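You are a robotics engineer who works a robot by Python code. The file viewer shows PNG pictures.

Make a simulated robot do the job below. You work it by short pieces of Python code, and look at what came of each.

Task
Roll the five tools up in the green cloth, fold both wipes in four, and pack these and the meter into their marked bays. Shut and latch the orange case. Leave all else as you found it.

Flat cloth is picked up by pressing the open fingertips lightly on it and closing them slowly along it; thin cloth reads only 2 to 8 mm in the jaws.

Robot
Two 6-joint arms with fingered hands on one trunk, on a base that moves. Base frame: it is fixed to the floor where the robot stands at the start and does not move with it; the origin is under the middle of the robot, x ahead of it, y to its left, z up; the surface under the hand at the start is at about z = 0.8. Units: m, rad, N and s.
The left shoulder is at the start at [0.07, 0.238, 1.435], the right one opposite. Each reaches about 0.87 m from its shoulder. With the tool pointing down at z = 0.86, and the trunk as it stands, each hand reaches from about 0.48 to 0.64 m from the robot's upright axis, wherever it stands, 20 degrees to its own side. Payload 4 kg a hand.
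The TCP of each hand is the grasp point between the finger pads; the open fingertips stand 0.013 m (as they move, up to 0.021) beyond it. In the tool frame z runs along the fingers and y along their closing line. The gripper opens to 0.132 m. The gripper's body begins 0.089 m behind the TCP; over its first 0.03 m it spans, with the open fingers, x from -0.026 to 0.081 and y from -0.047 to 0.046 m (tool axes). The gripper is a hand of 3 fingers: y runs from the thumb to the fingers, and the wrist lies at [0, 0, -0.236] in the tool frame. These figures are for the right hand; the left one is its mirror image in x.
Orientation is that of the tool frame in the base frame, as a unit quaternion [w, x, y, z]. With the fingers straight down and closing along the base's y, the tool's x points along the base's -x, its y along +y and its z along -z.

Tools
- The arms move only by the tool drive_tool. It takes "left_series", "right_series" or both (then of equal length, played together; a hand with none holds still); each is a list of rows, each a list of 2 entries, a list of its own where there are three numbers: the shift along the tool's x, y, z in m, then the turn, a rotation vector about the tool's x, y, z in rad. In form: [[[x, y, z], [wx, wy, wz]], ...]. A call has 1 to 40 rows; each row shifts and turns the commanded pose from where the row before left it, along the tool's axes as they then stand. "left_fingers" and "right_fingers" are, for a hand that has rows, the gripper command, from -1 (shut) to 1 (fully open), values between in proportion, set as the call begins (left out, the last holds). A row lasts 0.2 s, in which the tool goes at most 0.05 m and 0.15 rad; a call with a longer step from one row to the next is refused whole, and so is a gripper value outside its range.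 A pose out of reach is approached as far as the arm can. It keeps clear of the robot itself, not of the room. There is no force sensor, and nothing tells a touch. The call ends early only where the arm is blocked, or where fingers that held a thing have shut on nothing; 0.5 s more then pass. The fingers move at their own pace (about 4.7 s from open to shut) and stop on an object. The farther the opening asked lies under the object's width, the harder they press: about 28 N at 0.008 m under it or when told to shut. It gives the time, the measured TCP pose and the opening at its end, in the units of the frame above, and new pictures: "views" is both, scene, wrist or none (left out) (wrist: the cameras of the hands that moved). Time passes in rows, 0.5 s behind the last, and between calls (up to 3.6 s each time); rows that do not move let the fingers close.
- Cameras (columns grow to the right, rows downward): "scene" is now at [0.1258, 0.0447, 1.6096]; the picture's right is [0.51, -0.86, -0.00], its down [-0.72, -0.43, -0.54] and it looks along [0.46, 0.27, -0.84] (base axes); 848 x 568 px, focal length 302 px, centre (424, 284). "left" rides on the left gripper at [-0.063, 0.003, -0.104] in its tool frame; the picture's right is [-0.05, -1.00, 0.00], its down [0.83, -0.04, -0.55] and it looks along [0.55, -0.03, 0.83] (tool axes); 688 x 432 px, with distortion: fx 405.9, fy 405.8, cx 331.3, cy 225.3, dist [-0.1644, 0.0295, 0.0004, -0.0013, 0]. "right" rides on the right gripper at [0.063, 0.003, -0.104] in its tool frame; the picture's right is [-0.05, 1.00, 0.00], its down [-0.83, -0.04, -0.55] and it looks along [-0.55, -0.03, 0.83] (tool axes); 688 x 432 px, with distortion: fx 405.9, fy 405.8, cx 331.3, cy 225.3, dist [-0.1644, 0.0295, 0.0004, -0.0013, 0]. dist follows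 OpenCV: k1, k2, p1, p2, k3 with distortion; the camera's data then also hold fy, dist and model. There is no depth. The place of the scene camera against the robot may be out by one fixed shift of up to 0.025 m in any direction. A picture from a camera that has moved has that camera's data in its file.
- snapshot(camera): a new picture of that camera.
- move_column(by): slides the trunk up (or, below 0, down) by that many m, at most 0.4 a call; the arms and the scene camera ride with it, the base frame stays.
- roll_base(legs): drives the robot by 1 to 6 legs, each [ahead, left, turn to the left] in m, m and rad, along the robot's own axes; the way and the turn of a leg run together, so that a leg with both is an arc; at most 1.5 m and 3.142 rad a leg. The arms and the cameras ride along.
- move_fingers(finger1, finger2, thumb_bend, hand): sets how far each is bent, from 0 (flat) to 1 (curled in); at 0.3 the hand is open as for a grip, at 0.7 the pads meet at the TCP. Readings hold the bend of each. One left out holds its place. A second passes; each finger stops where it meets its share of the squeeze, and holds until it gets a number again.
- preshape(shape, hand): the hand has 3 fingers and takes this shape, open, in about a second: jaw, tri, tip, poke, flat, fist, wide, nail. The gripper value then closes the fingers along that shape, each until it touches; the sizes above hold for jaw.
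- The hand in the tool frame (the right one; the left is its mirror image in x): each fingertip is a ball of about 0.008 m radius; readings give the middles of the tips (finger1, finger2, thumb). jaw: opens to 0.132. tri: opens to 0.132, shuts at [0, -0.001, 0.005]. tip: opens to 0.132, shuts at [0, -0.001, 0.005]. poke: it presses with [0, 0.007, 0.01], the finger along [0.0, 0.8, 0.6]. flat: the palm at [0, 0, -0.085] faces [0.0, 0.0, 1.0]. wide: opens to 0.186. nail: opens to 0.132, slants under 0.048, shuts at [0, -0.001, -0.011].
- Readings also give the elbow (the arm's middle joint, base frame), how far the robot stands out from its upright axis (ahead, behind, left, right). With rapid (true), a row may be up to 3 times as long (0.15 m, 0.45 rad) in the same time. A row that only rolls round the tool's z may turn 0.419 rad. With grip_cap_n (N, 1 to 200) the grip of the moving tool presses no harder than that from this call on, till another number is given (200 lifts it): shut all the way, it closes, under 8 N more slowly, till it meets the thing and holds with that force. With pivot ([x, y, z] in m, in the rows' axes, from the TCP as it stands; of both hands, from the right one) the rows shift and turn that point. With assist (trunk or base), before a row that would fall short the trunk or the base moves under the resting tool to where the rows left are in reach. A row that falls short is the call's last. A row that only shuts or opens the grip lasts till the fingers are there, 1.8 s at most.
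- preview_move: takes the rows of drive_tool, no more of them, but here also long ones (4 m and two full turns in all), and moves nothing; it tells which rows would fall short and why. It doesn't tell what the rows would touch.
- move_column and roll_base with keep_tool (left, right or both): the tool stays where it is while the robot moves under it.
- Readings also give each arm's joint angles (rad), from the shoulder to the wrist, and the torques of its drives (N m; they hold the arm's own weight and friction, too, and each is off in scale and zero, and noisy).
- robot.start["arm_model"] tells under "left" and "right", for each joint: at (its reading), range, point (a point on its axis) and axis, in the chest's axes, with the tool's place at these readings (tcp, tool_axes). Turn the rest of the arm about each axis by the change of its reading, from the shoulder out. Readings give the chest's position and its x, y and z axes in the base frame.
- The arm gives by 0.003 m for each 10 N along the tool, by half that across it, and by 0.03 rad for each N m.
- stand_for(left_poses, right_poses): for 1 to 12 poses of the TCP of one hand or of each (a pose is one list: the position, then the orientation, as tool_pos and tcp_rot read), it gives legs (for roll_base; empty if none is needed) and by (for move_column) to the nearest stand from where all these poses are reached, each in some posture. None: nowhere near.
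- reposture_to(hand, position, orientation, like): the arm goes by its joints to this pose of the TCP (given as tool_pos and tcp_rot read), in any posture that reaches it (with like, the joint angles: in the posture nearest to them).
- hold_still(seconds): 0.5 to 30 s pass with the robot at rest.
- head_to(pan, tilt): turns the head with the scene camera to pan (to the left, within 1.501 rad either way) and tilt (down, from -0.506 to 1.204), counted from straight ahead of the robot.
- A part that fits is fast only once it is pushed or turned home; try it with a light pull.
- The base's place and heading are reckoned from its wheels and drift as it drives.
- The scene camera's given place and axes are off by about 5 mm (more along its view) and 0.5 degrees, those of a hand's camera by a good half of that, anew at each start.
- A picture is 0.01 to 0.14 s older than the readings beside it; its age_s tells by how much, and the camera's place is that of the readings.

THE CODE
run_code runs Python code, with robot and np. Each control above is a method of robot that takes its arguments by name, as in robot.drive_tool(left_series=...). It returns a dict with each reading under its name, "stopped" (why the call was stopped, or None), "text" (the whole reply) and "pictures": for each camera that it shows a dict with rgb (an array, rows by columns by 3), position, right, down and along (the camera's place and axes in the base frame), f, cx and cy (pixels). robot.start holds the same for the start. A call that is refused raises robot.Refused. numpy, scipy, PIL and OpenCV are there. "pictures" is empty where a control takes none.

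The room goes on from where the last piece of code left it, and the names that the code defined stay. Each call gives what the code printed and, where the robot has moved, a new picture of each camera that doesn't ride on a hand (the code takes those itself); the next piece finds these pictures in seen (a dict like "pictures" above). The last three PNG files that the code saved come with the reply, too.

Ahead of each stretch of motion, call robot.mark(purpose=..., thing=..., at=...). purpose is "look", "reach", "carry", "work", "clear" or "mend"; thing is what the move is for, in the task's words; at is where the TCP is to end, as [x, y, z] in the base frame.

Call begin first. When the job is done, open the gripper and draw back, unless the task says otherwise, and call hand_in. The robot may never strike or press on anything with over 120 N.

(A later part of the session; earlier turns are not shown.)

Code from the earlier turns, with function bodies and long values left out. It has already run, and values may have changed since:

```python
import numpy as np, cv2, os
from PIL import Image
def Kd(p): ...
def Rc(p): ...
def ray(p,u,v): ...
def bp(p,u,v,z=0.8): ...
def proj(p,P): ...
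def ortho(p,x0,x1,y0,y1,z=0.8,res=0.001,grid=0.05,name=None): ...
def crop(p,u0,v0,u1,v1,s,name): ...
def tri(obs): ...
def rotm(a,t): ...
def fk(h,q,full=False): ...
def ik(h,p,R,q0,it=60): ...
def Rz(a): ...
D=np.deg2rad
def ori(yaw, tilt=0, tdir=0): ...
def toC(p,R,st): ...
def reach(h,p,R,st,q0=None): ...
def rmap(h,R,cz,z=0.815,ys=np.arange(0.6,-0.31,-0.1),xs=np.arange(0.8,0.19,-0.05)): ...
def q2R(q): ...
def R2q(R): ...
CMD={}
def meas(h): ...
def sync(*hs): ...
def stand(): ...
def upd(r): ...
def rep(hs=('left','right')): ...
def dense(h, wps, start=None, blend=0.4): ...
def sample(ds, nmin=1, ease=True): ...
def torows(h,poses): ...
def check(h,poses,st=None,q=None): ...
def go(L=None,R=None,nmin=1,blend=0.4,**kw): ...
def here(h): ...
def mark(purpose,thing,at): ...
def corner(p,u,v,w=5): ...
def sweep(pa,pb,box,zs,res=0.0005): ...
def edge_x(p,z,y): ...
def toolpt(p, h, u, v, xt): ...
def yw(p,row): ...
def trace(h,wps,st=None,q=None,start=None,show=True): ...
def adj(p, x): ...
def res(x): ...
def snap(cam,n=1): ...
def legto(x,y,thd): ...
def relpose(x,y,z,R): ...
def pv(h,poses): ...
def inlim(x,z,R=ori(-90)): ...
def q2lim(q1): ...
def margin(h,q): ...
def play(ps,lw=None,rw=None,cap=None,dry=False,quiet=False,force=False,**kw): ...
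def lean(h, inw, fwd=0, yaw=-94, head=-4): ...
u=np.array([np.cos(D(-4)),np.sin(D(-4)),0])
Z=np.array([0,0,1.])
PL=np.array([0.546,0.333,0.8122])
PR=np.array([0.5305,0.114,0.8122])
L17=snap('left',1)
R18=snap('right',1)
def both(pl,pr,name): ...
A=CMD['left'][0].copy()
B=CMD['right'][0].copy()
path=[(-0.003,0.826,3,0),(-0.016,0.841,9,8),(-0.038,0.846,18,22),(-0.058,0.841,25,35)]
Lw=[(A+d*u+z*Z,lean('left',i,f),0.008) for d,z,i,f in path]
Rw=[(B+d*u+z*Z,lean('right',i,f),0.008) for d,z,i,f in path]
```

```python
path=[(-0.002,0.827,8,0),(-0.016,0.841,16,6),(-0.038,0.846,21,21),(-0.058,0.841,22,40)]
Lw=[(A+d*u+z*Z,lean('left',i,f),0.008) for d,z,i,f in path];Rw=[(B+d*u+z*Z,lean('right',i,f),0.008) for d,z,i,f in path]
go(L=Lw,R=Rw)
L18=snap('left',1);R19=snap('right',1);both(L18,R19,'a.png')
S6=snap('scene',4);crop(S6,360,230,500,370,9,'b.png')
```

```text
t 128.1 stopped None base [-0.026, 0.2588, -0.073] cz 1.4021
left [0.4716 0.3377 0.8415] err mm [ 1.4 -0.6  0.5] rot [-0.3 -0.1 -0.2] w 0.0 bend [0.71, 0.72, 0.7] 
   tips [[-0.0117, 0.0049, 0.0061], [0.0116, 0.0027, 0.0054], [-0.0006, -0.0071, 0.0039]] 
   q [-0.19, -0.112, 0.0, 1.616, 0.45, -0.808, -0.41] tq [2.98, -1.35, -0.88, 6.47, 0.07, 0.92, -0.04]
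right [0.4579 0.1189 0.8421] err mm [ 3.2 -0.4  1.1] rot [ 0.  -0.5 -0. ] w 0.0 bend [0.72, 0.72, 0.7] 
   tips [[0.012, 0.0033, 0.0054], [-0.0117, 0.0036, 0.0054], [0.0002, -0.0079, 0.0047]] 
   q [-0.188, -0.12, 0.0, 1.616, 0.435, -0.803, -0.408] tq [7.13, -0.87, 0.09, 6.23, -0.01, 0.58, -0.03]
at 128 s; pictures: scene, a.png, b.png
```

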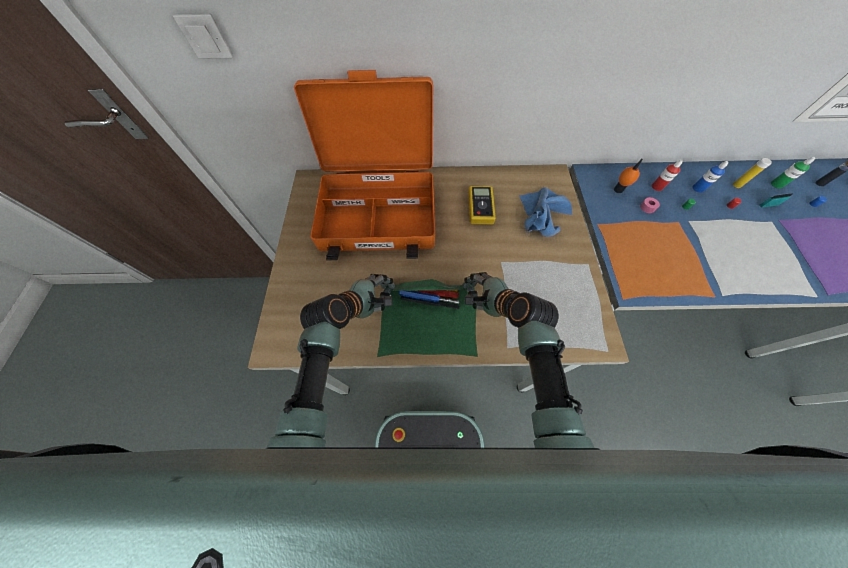

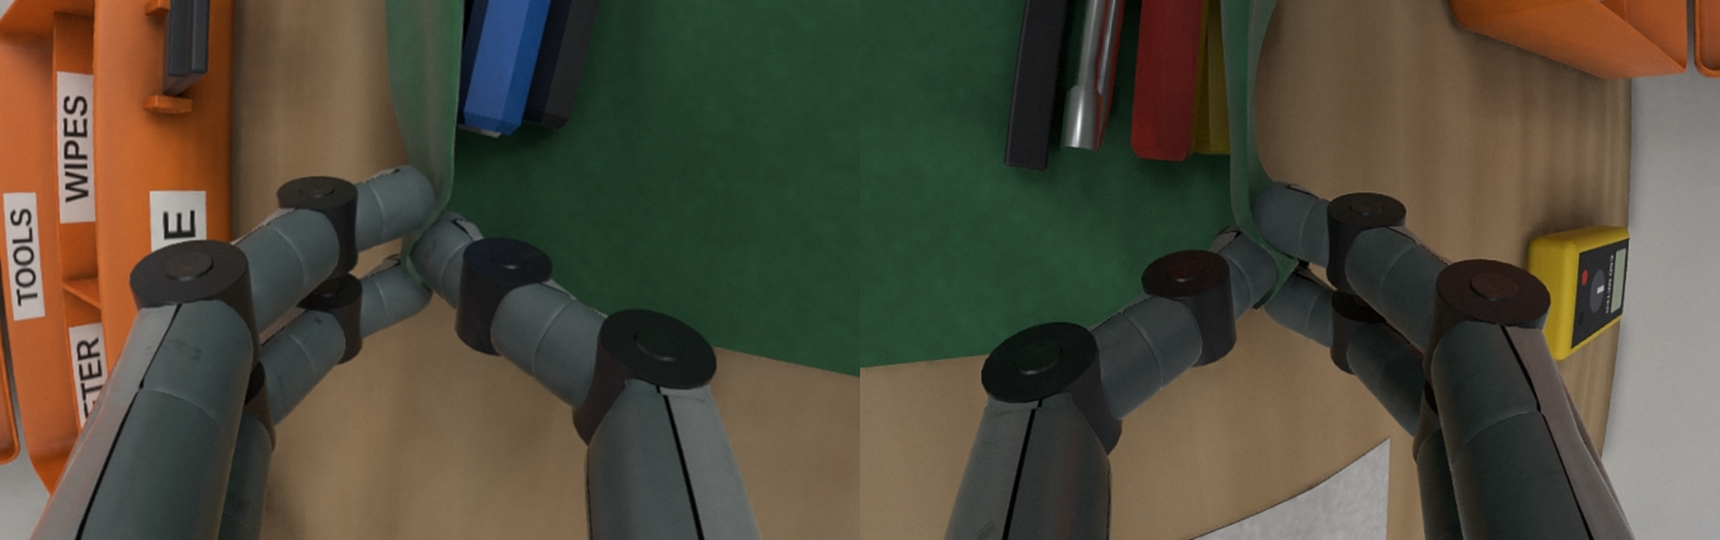

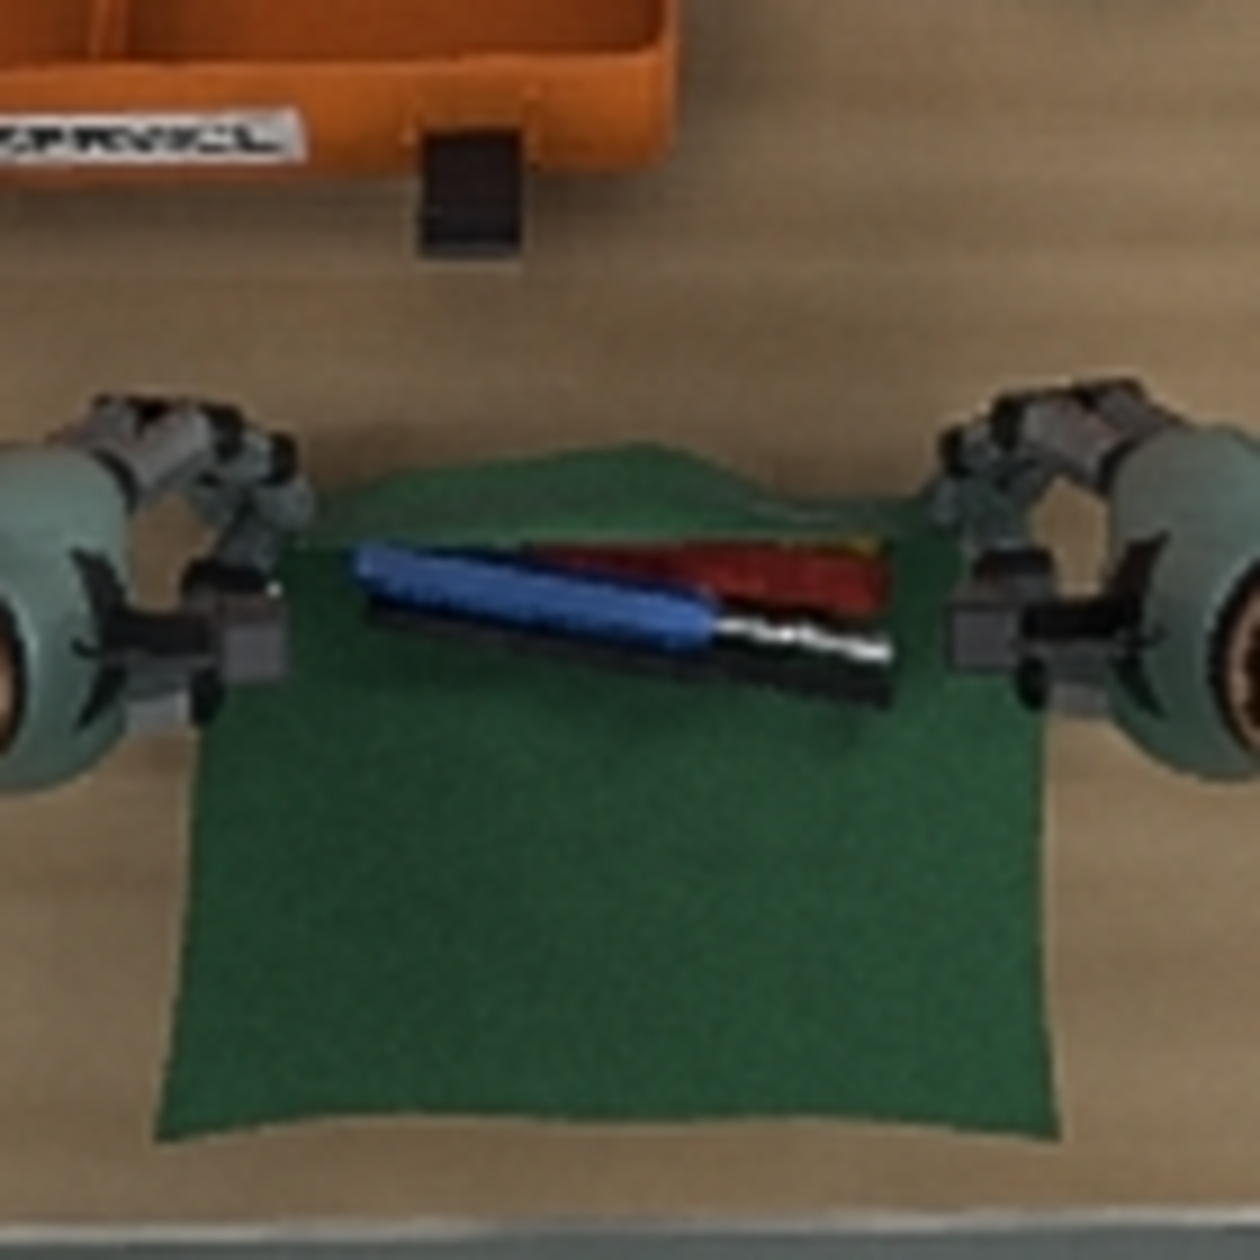

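```python
path=[(-0.070,0.840,21,52)]
Lw=[(A+d*u+z*Z,lean('left',i,f),0.006) for d,z,i,f in path];Rw=[(B+d*u+z*Z,lean('right',i,f),0.006) for d,z,i,f in path]
go(L=Lw,R=Rw,quiet=True)
S6=snap('scene',4)
mark('clear','green cloth',[0.45,0.38,0.86])
go(L=here('left'),R=here('right'),lw=0.024,rw=0.024)
L18=snap('left',1);R19=snap('right',1);both(L18,R19,'a.png')
S7=snap('scene',4);crop(S6,360,255,500,345,9,'b.png');crop(S7,360,255,500,345,9,'c.png')
```

```text
t 131.9 stopped None base [-0.026, 0.2588, -0.073] cz 1.402
left [0.4587 0.3392 0.8404] err mm [0.5 0.1 0.4] rot [-0.1 -0.2 -0.2] w 0.0253 bend [0.63, 0.63, 0.62] 
   tips [[-0.0124, 0.0202, 0.0044], [0.0127, 0.0196, 0.0049], [0.0003, -0.0222, 0.0046]] 
   q [-0.297, -0.12, 0.0, 1.595, 0.682, -0.531, -0.73] tq [2.39, -3.41, -0.78, 6.47, 0.36, 0.58, 0.0]
right [0.4453 0.1204 0.8415] err mm [2.6 0.3 1.5] rot [ 0.3 -0.   0.2] w 0.025 bend [0.63, 0.63, 0.62] 
   tips [[0.0116, 0.0203, 0.0044], [-0.0121, 0.0213, 0.0055], [-0.0001, -0.0208, 0.0045]] 
   q [-0.29, -0.126, 0.0, 1.595, 0.672, -0.539, -0.721] tq [4.84, -1.54, 0.09, 5.67, 0.26, 0.39, -0.04]
at 132 s; pictures: scene, a.png, b.png, c.png
```

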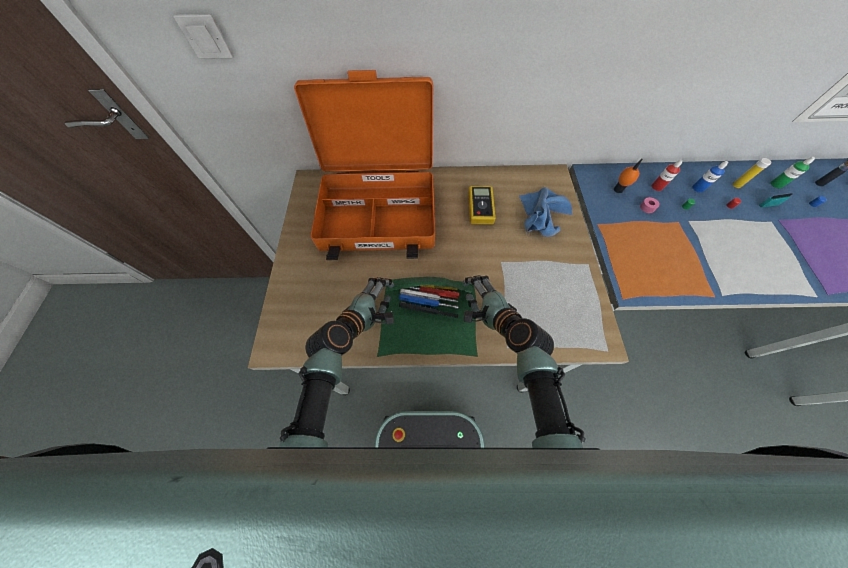

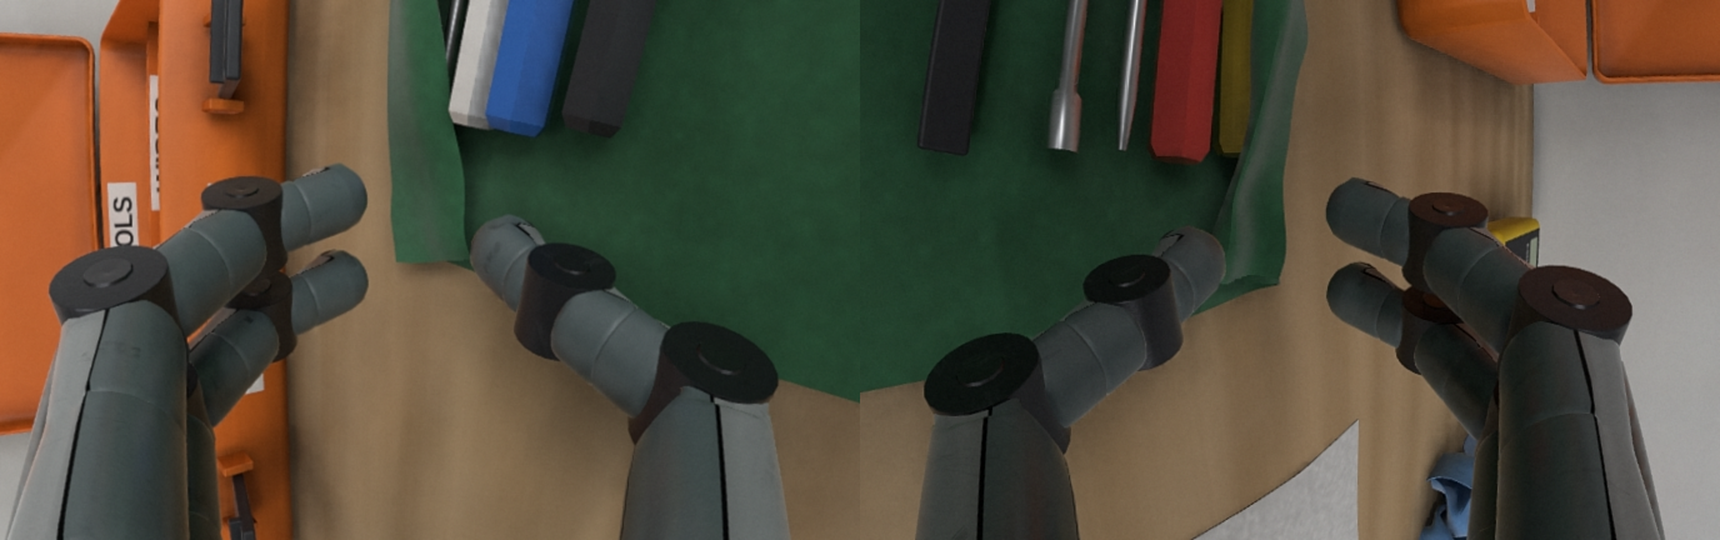

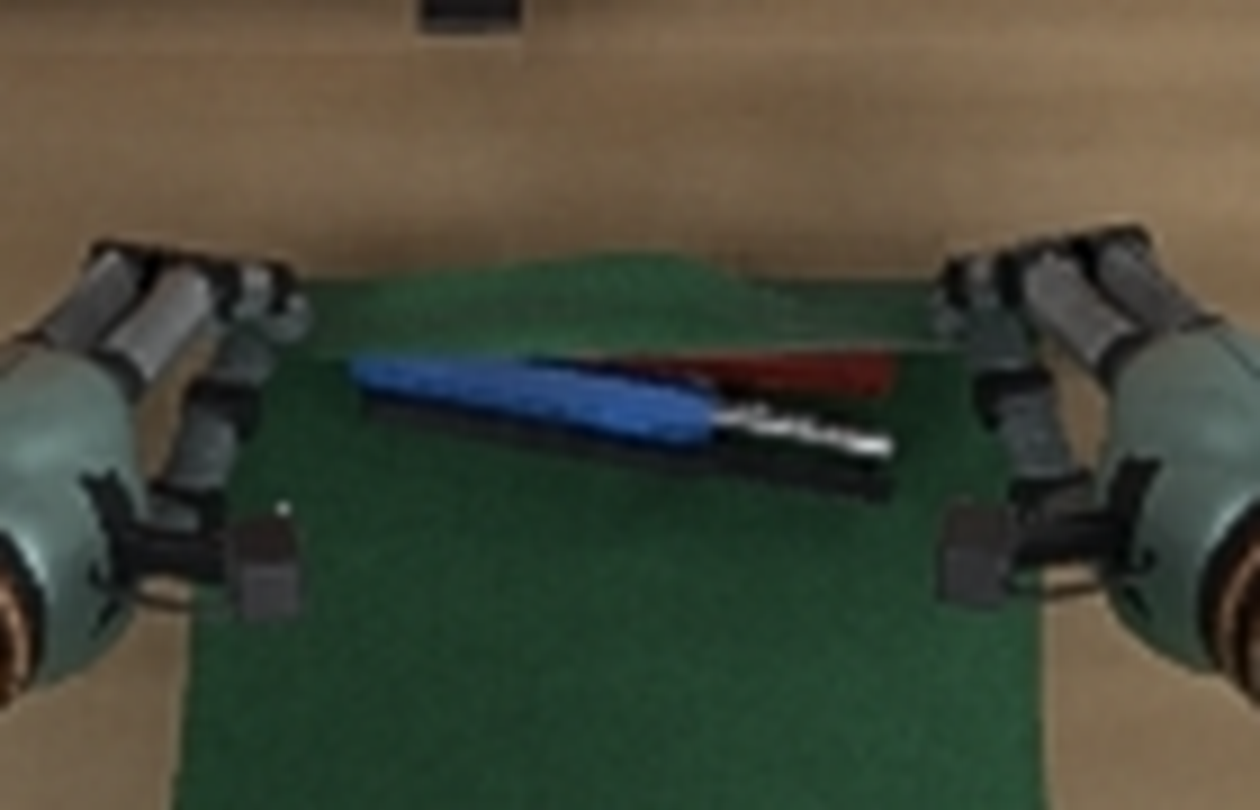

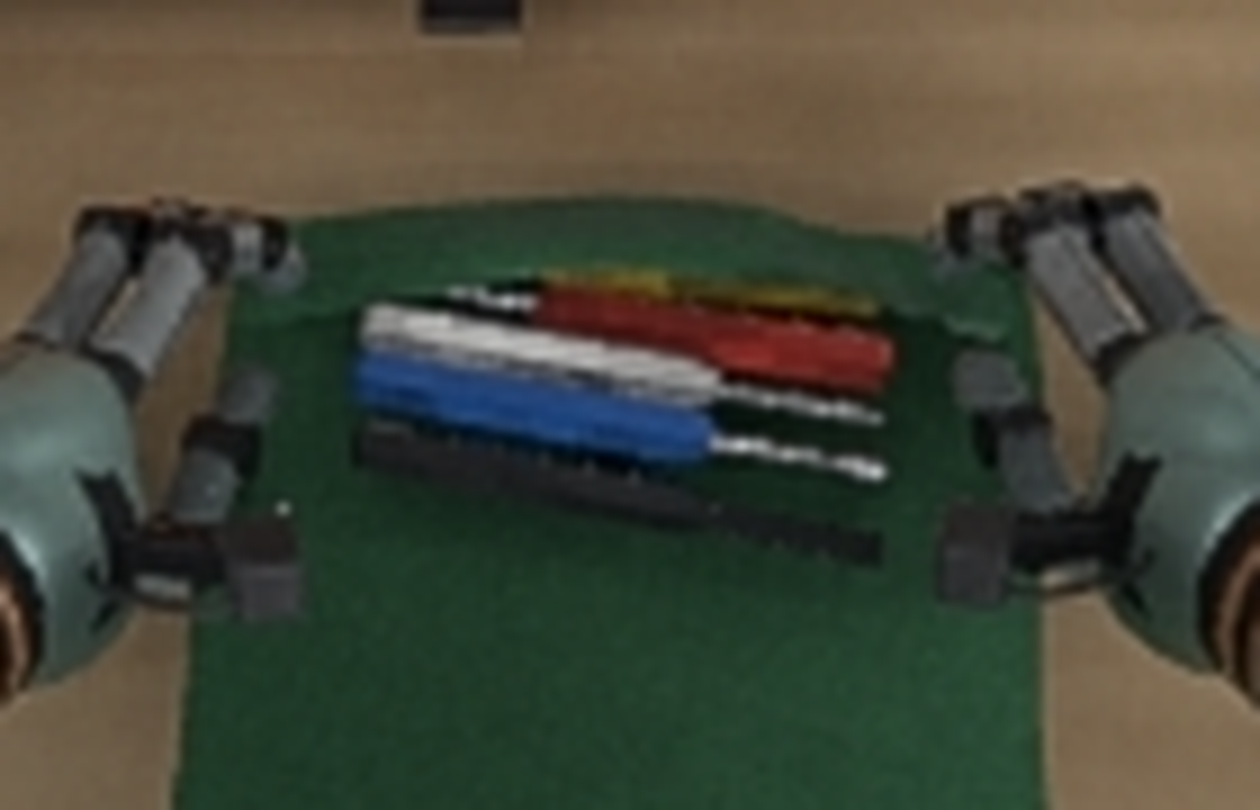

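```python
L18=snap('left',3);R19=snap('right',3);S7=snap('scene',8)
crop(L18,120,0,600,300,3.2,'a.png');crop(R19,40,0,520,300,3.2,'b.png')
ortho(S7,0.26,0.58,0.04,0.42,z=0.81,res=0.0003,grid=0.02,name='c.png')
```

```text
at 132 s; pictures: a.png, b.png, c.png
```

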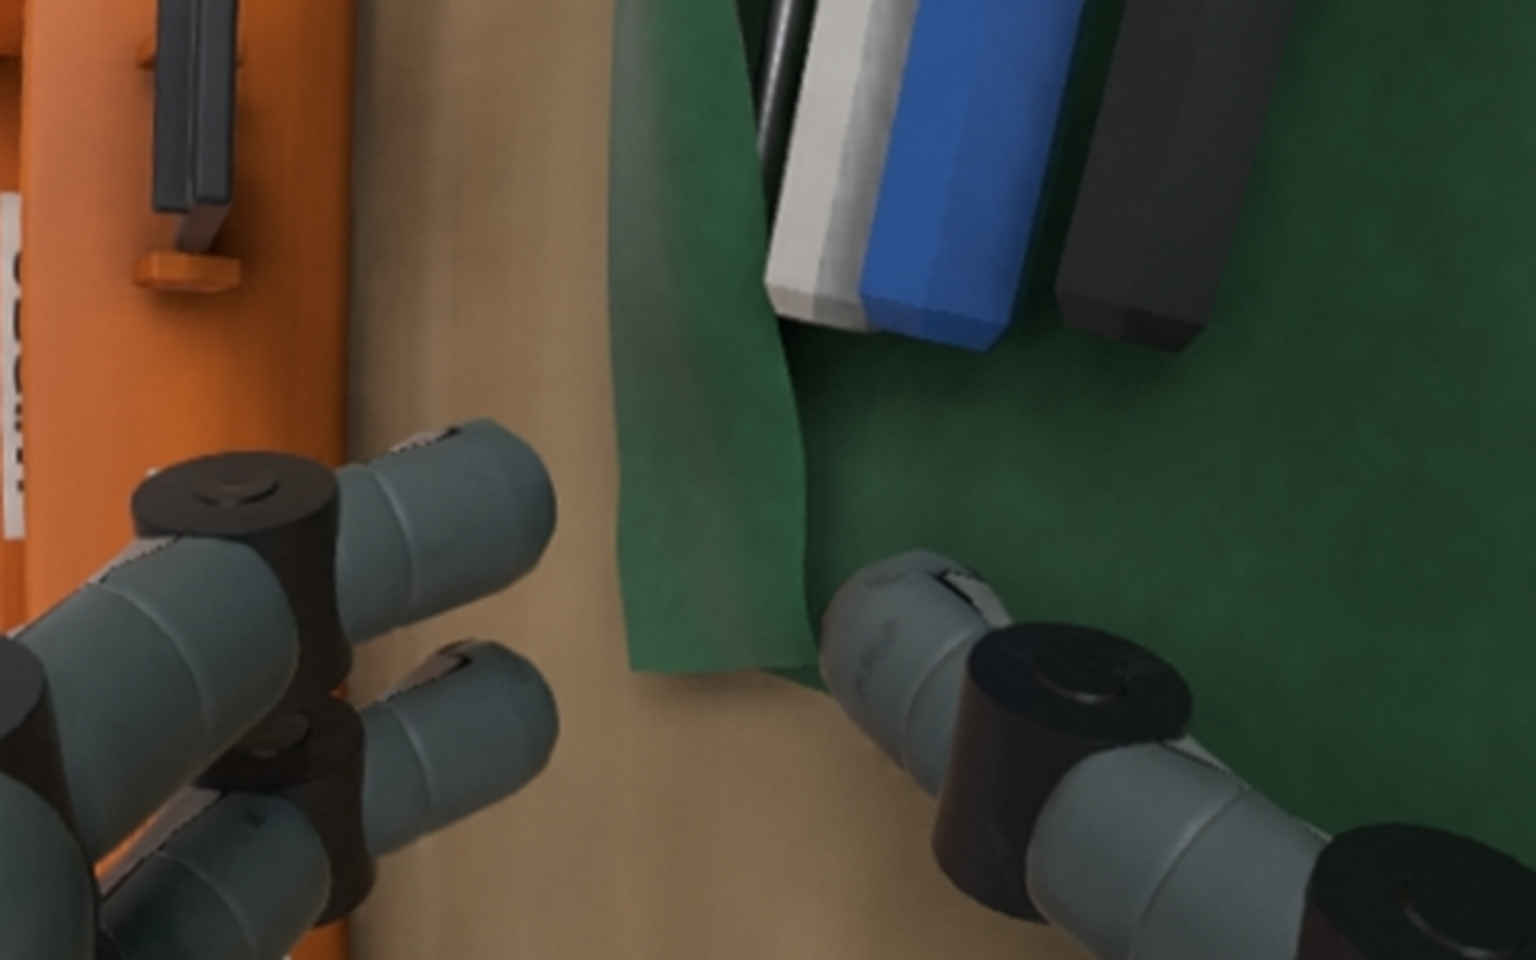

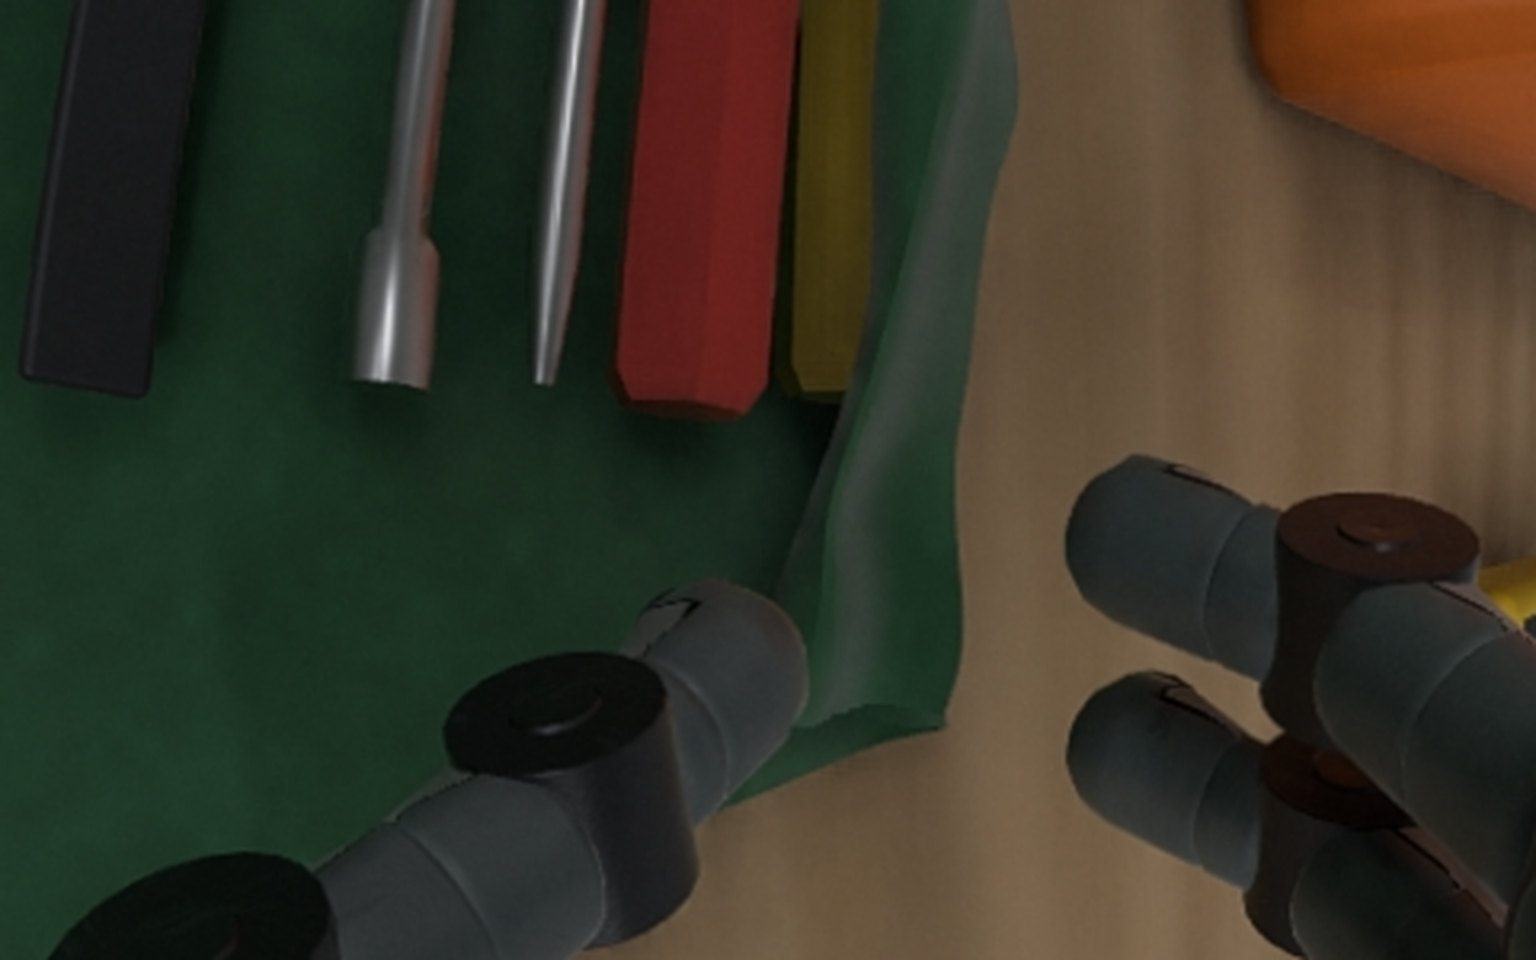

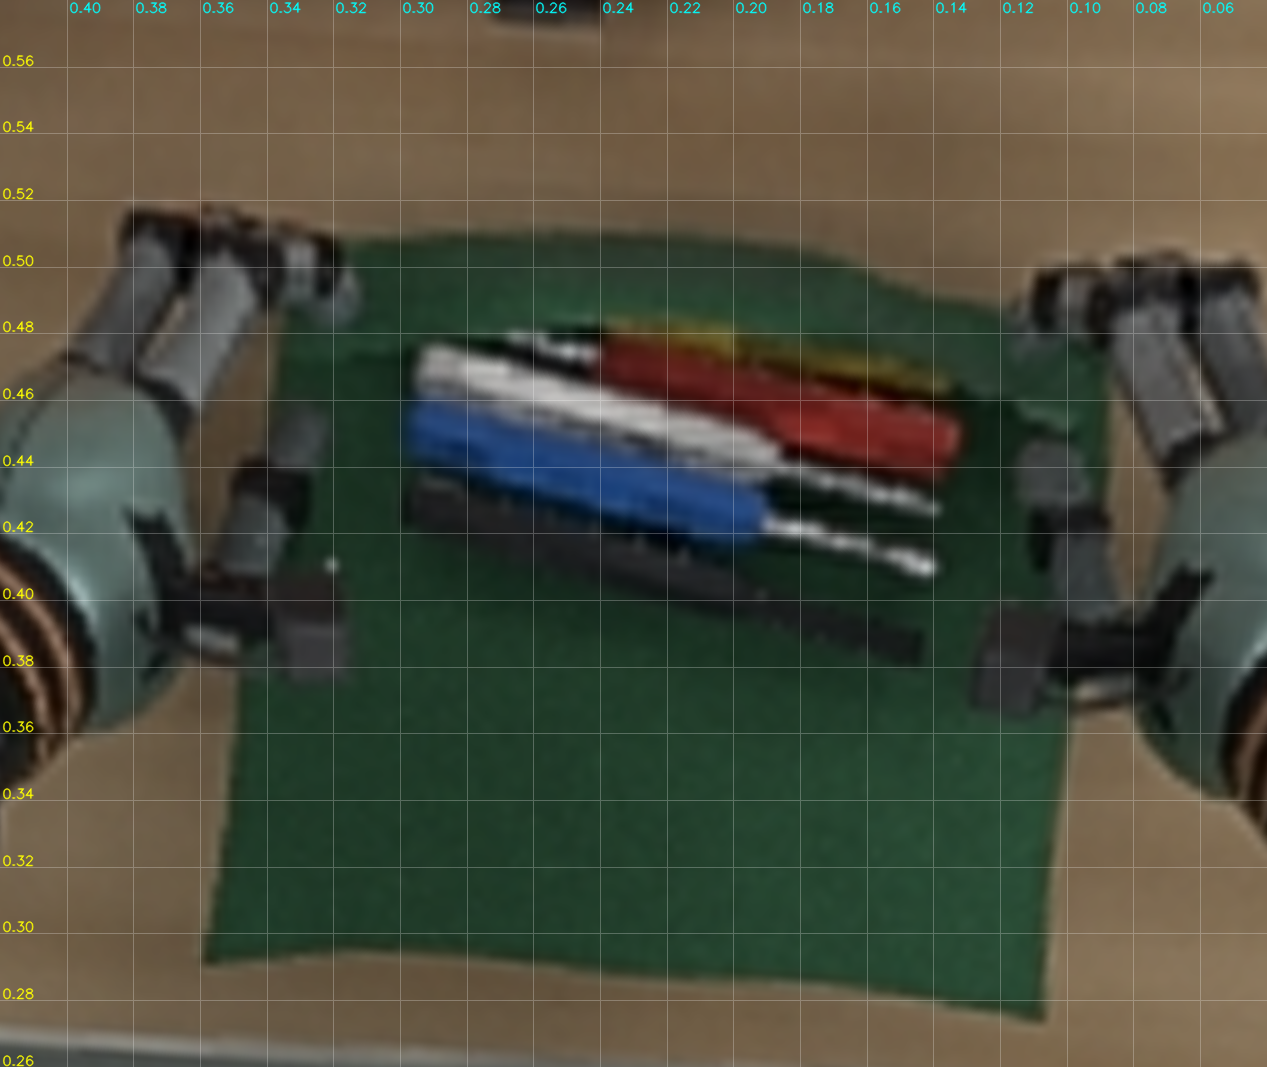

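```python
def bpy(p,u_,v_,y):
    r=ray(p,u_,v_);o=np.array(p['position']);return (o+r*(y-o[1])/r[1]).round(4)
print(L18['position'],R19['position'])
for uv in((630,670),(700,671),(765,668),(812,665),(825,690),(765,672)):
    a,b=uv[0]/3.2+120,uv[1]/3.2;print('L',uv,bpy(L18,a,b,0.347),bp(L18,a,b,0.8015).round(4))
for uv in((945,725),(910,710),(870,705),(830,718),(800,727),(870,745),(725,805)):
    a,b=uv[0]/3.2+40,uv[1]/3.2;print('R',uv,bpy(R19,a,b,0.100),bp(R19,a,b,0.8015).round(4))
def enh(p,box,s,name,g=0.6):
    im=p['rgb'][box[1]:box[3],box[0]:box[2]].astype(np.float32)/255
    im=np.clip(im/np.percentile(im,99),0,1)**g
    Image.fromarray((im*255).astype(np.uint8)).resize((int((box[2]-box[0])*s),int((box[3]-box[1])*s)),Image.LANCZOS).save(name)
enh(L18,(280,0,430,240),6,'a.png',0.8);enh(R19,(240,0,390,270),5.5,'b.png',0.8);enh(S7,(370,265,490,325),13,'c.png',0.7)
```

```text
[0.3654 0.3258 0.9166] [0.35580977 0.15054157 0.91750788]
L (630, 670) [0.4995 0.347  0.8158] [0.5184 0.35   0.8015]
L (700, 671) [0.4932 0.347  0.8091] [0.5023 0.3485 0.8015]
L (765, 668) [0.4905 0.347  0.8001] [0.4891 0.3468 0.8015]
L (812, 665) [0.4892 0.347  0.7927] [0.4804 0.3455 0.8015]
L (825, 690) [0.4711 0.347  0.8086] [0.478  0.3484 0.8015]
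L (765, 672) [0.4875 0.347  0.803 ] [0.4891 0.3473 0.8015]
R (945, 725) [0.4958 0.1    0.8004] [0.4945 0.1005 0.8015]
R (910, 710) [0.5005 0.1    0.7897] [0.4872 0.1046 0.8015]
R (870, 705) [0.5006 0.1    0.7814] [0.4792 0.1075 0.8015]
R (830, 718) [0.4924 0.1    0.7805] [0.4714 0.1077 0.8015]
R (800, 727) [0.4868 0.1    0.7795] [0.4659 0.108  0.8015]
R (870, 745) [0.4836 0.1    0.7965] [0.4784 0.1021 0.8015]
R (725, 805) [0.4561 0.1    0.7965] [0.452  0.1021 0.8015]
at 132 s; pictures: a.png, b.png, c.png
```

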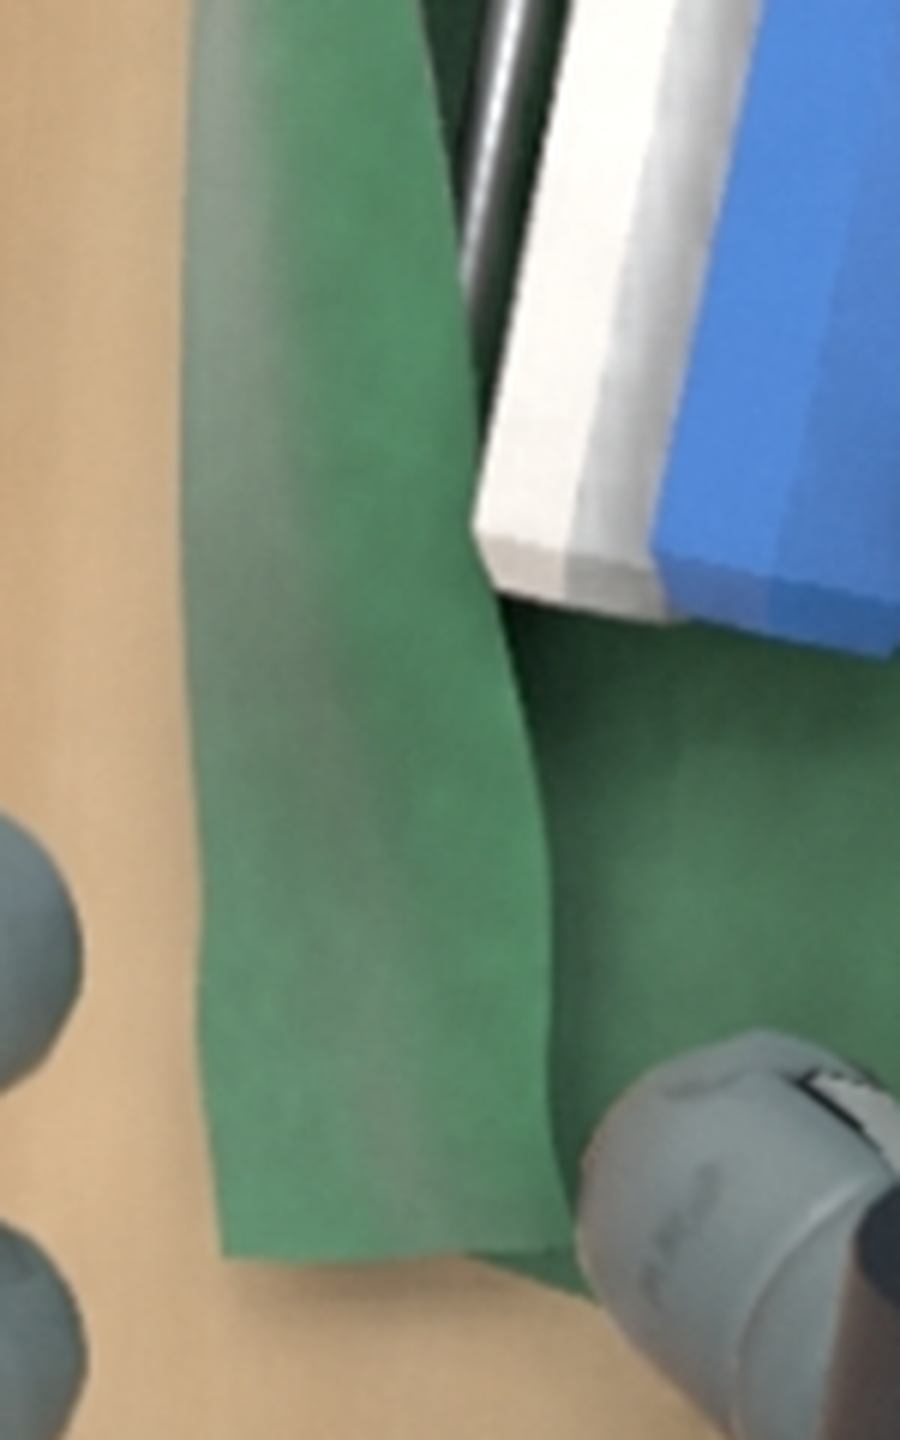

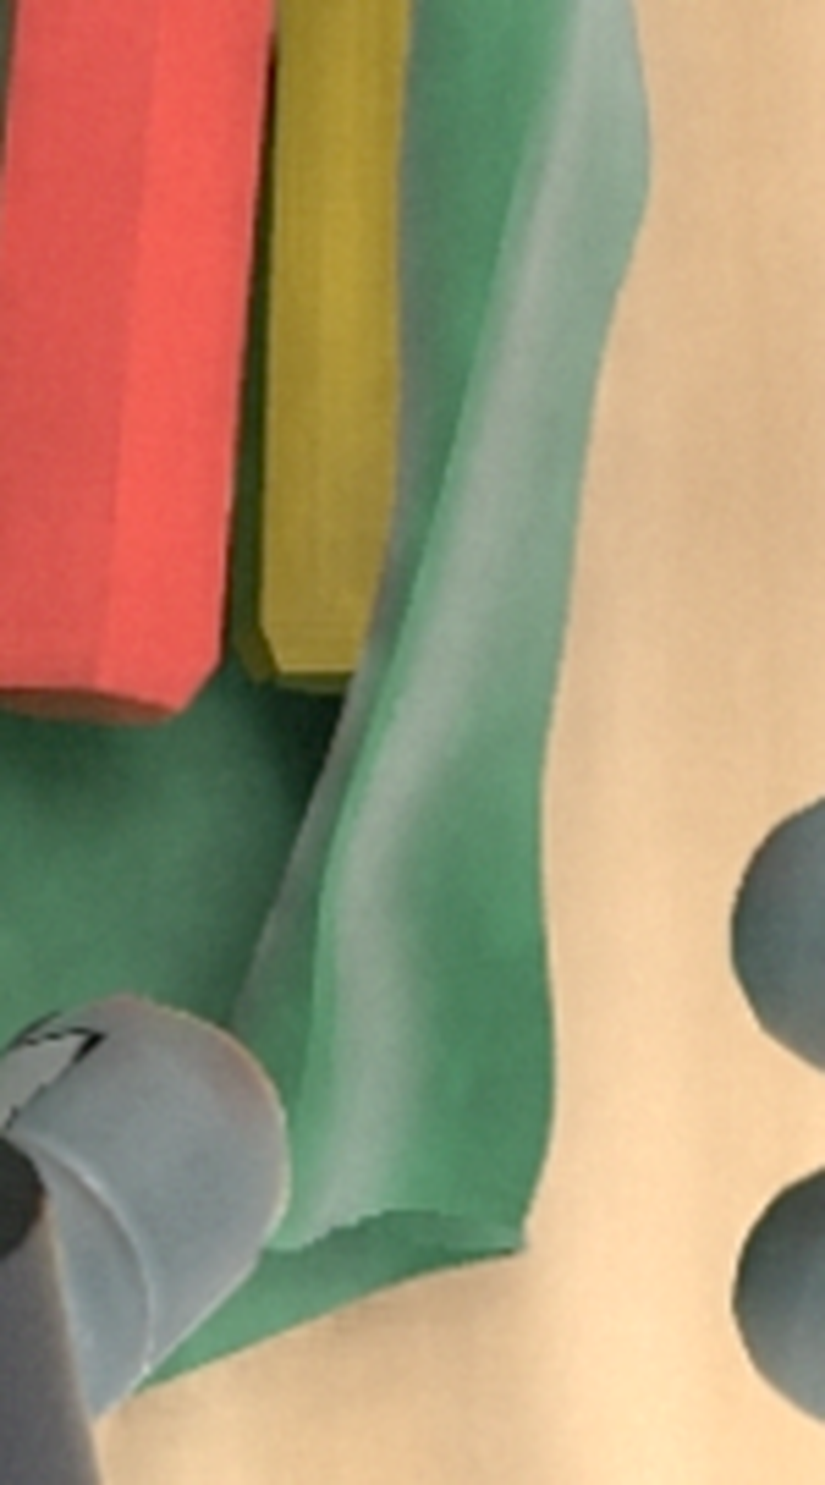

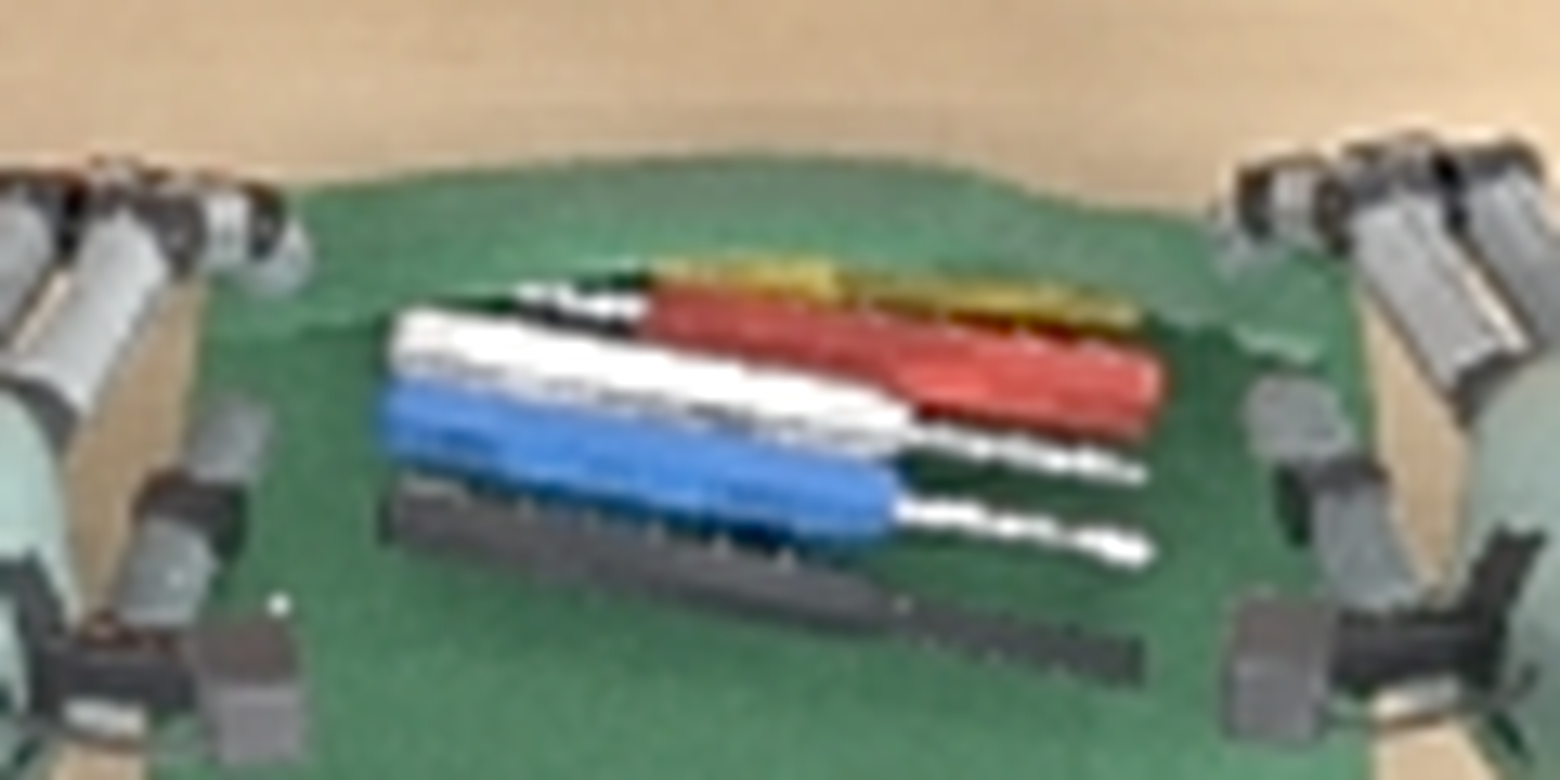

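```python
sync()
mark('mend','green cloth',[0.5,0.335,0.85])
go(L=[([0.455,0.342,0.858],lean('left',21,40),0.02),([0.497,0.338,0.862],lean('left',15,0),0.02)],R=[([0.44,0.118,0.858],lean('right',21,40),0.02),([0.482,0.112,0.862],lean('right',15,0),0.02)])
L19=snap('left',3);R20=snap('right',3);S8=snap('scene',8)
enh(L19,(160,0,520,330),4,'a.png',0.8);enh(R20,(160,0,520,330),4,'b.png',0.8);enh(S8,(370,265,490,325),13,'c.png',0.7)
```

```text
t 134.2 stopped None base [-0.026, 0.2588, -0.073] cz 1.4021
left [0.4971 0.3379 0.8619] err mm [ 0.1 -0.1 -0.1] rot [-0.2  0.1  0.1] w 0.0253 bend [0.63, 0.63, 0.62] 
   tips [[-0.0124, 0.0202, 0.0044], [0.0127, 0.0196, 0.0049], [0.0003, -0.0222, 0.0046]] 
   q [0.312, -0.147, 0.0, 1.292, 0.126, -1.592, 0.051] tq [8.14, -2.9, -0.86, 6.24, 0.35, 0.02, 0.02]
right [0.4822 0.1119 0.8625] err mm [ 0.2 -0.1  0.5] rot [-0.2 -0.1 -0. ] w 0.025 bend [0.63, 0.63, 0.62] 
   tips [[0.0116, 0.0203, 0.0044], [-0.0121, 0.0213, 0.0055], [-0.0001, -0.0208, 0.0045]] 
   q [0.314, -0.145, 0.0, 1.292, 0.119, -1.593, 0.047] tq [17.72, -1.23, -0.07, 4.96, 0.24, -0.09, 0.01]
at 134 s; pictures: scene, a.png, b.png, c.png
```

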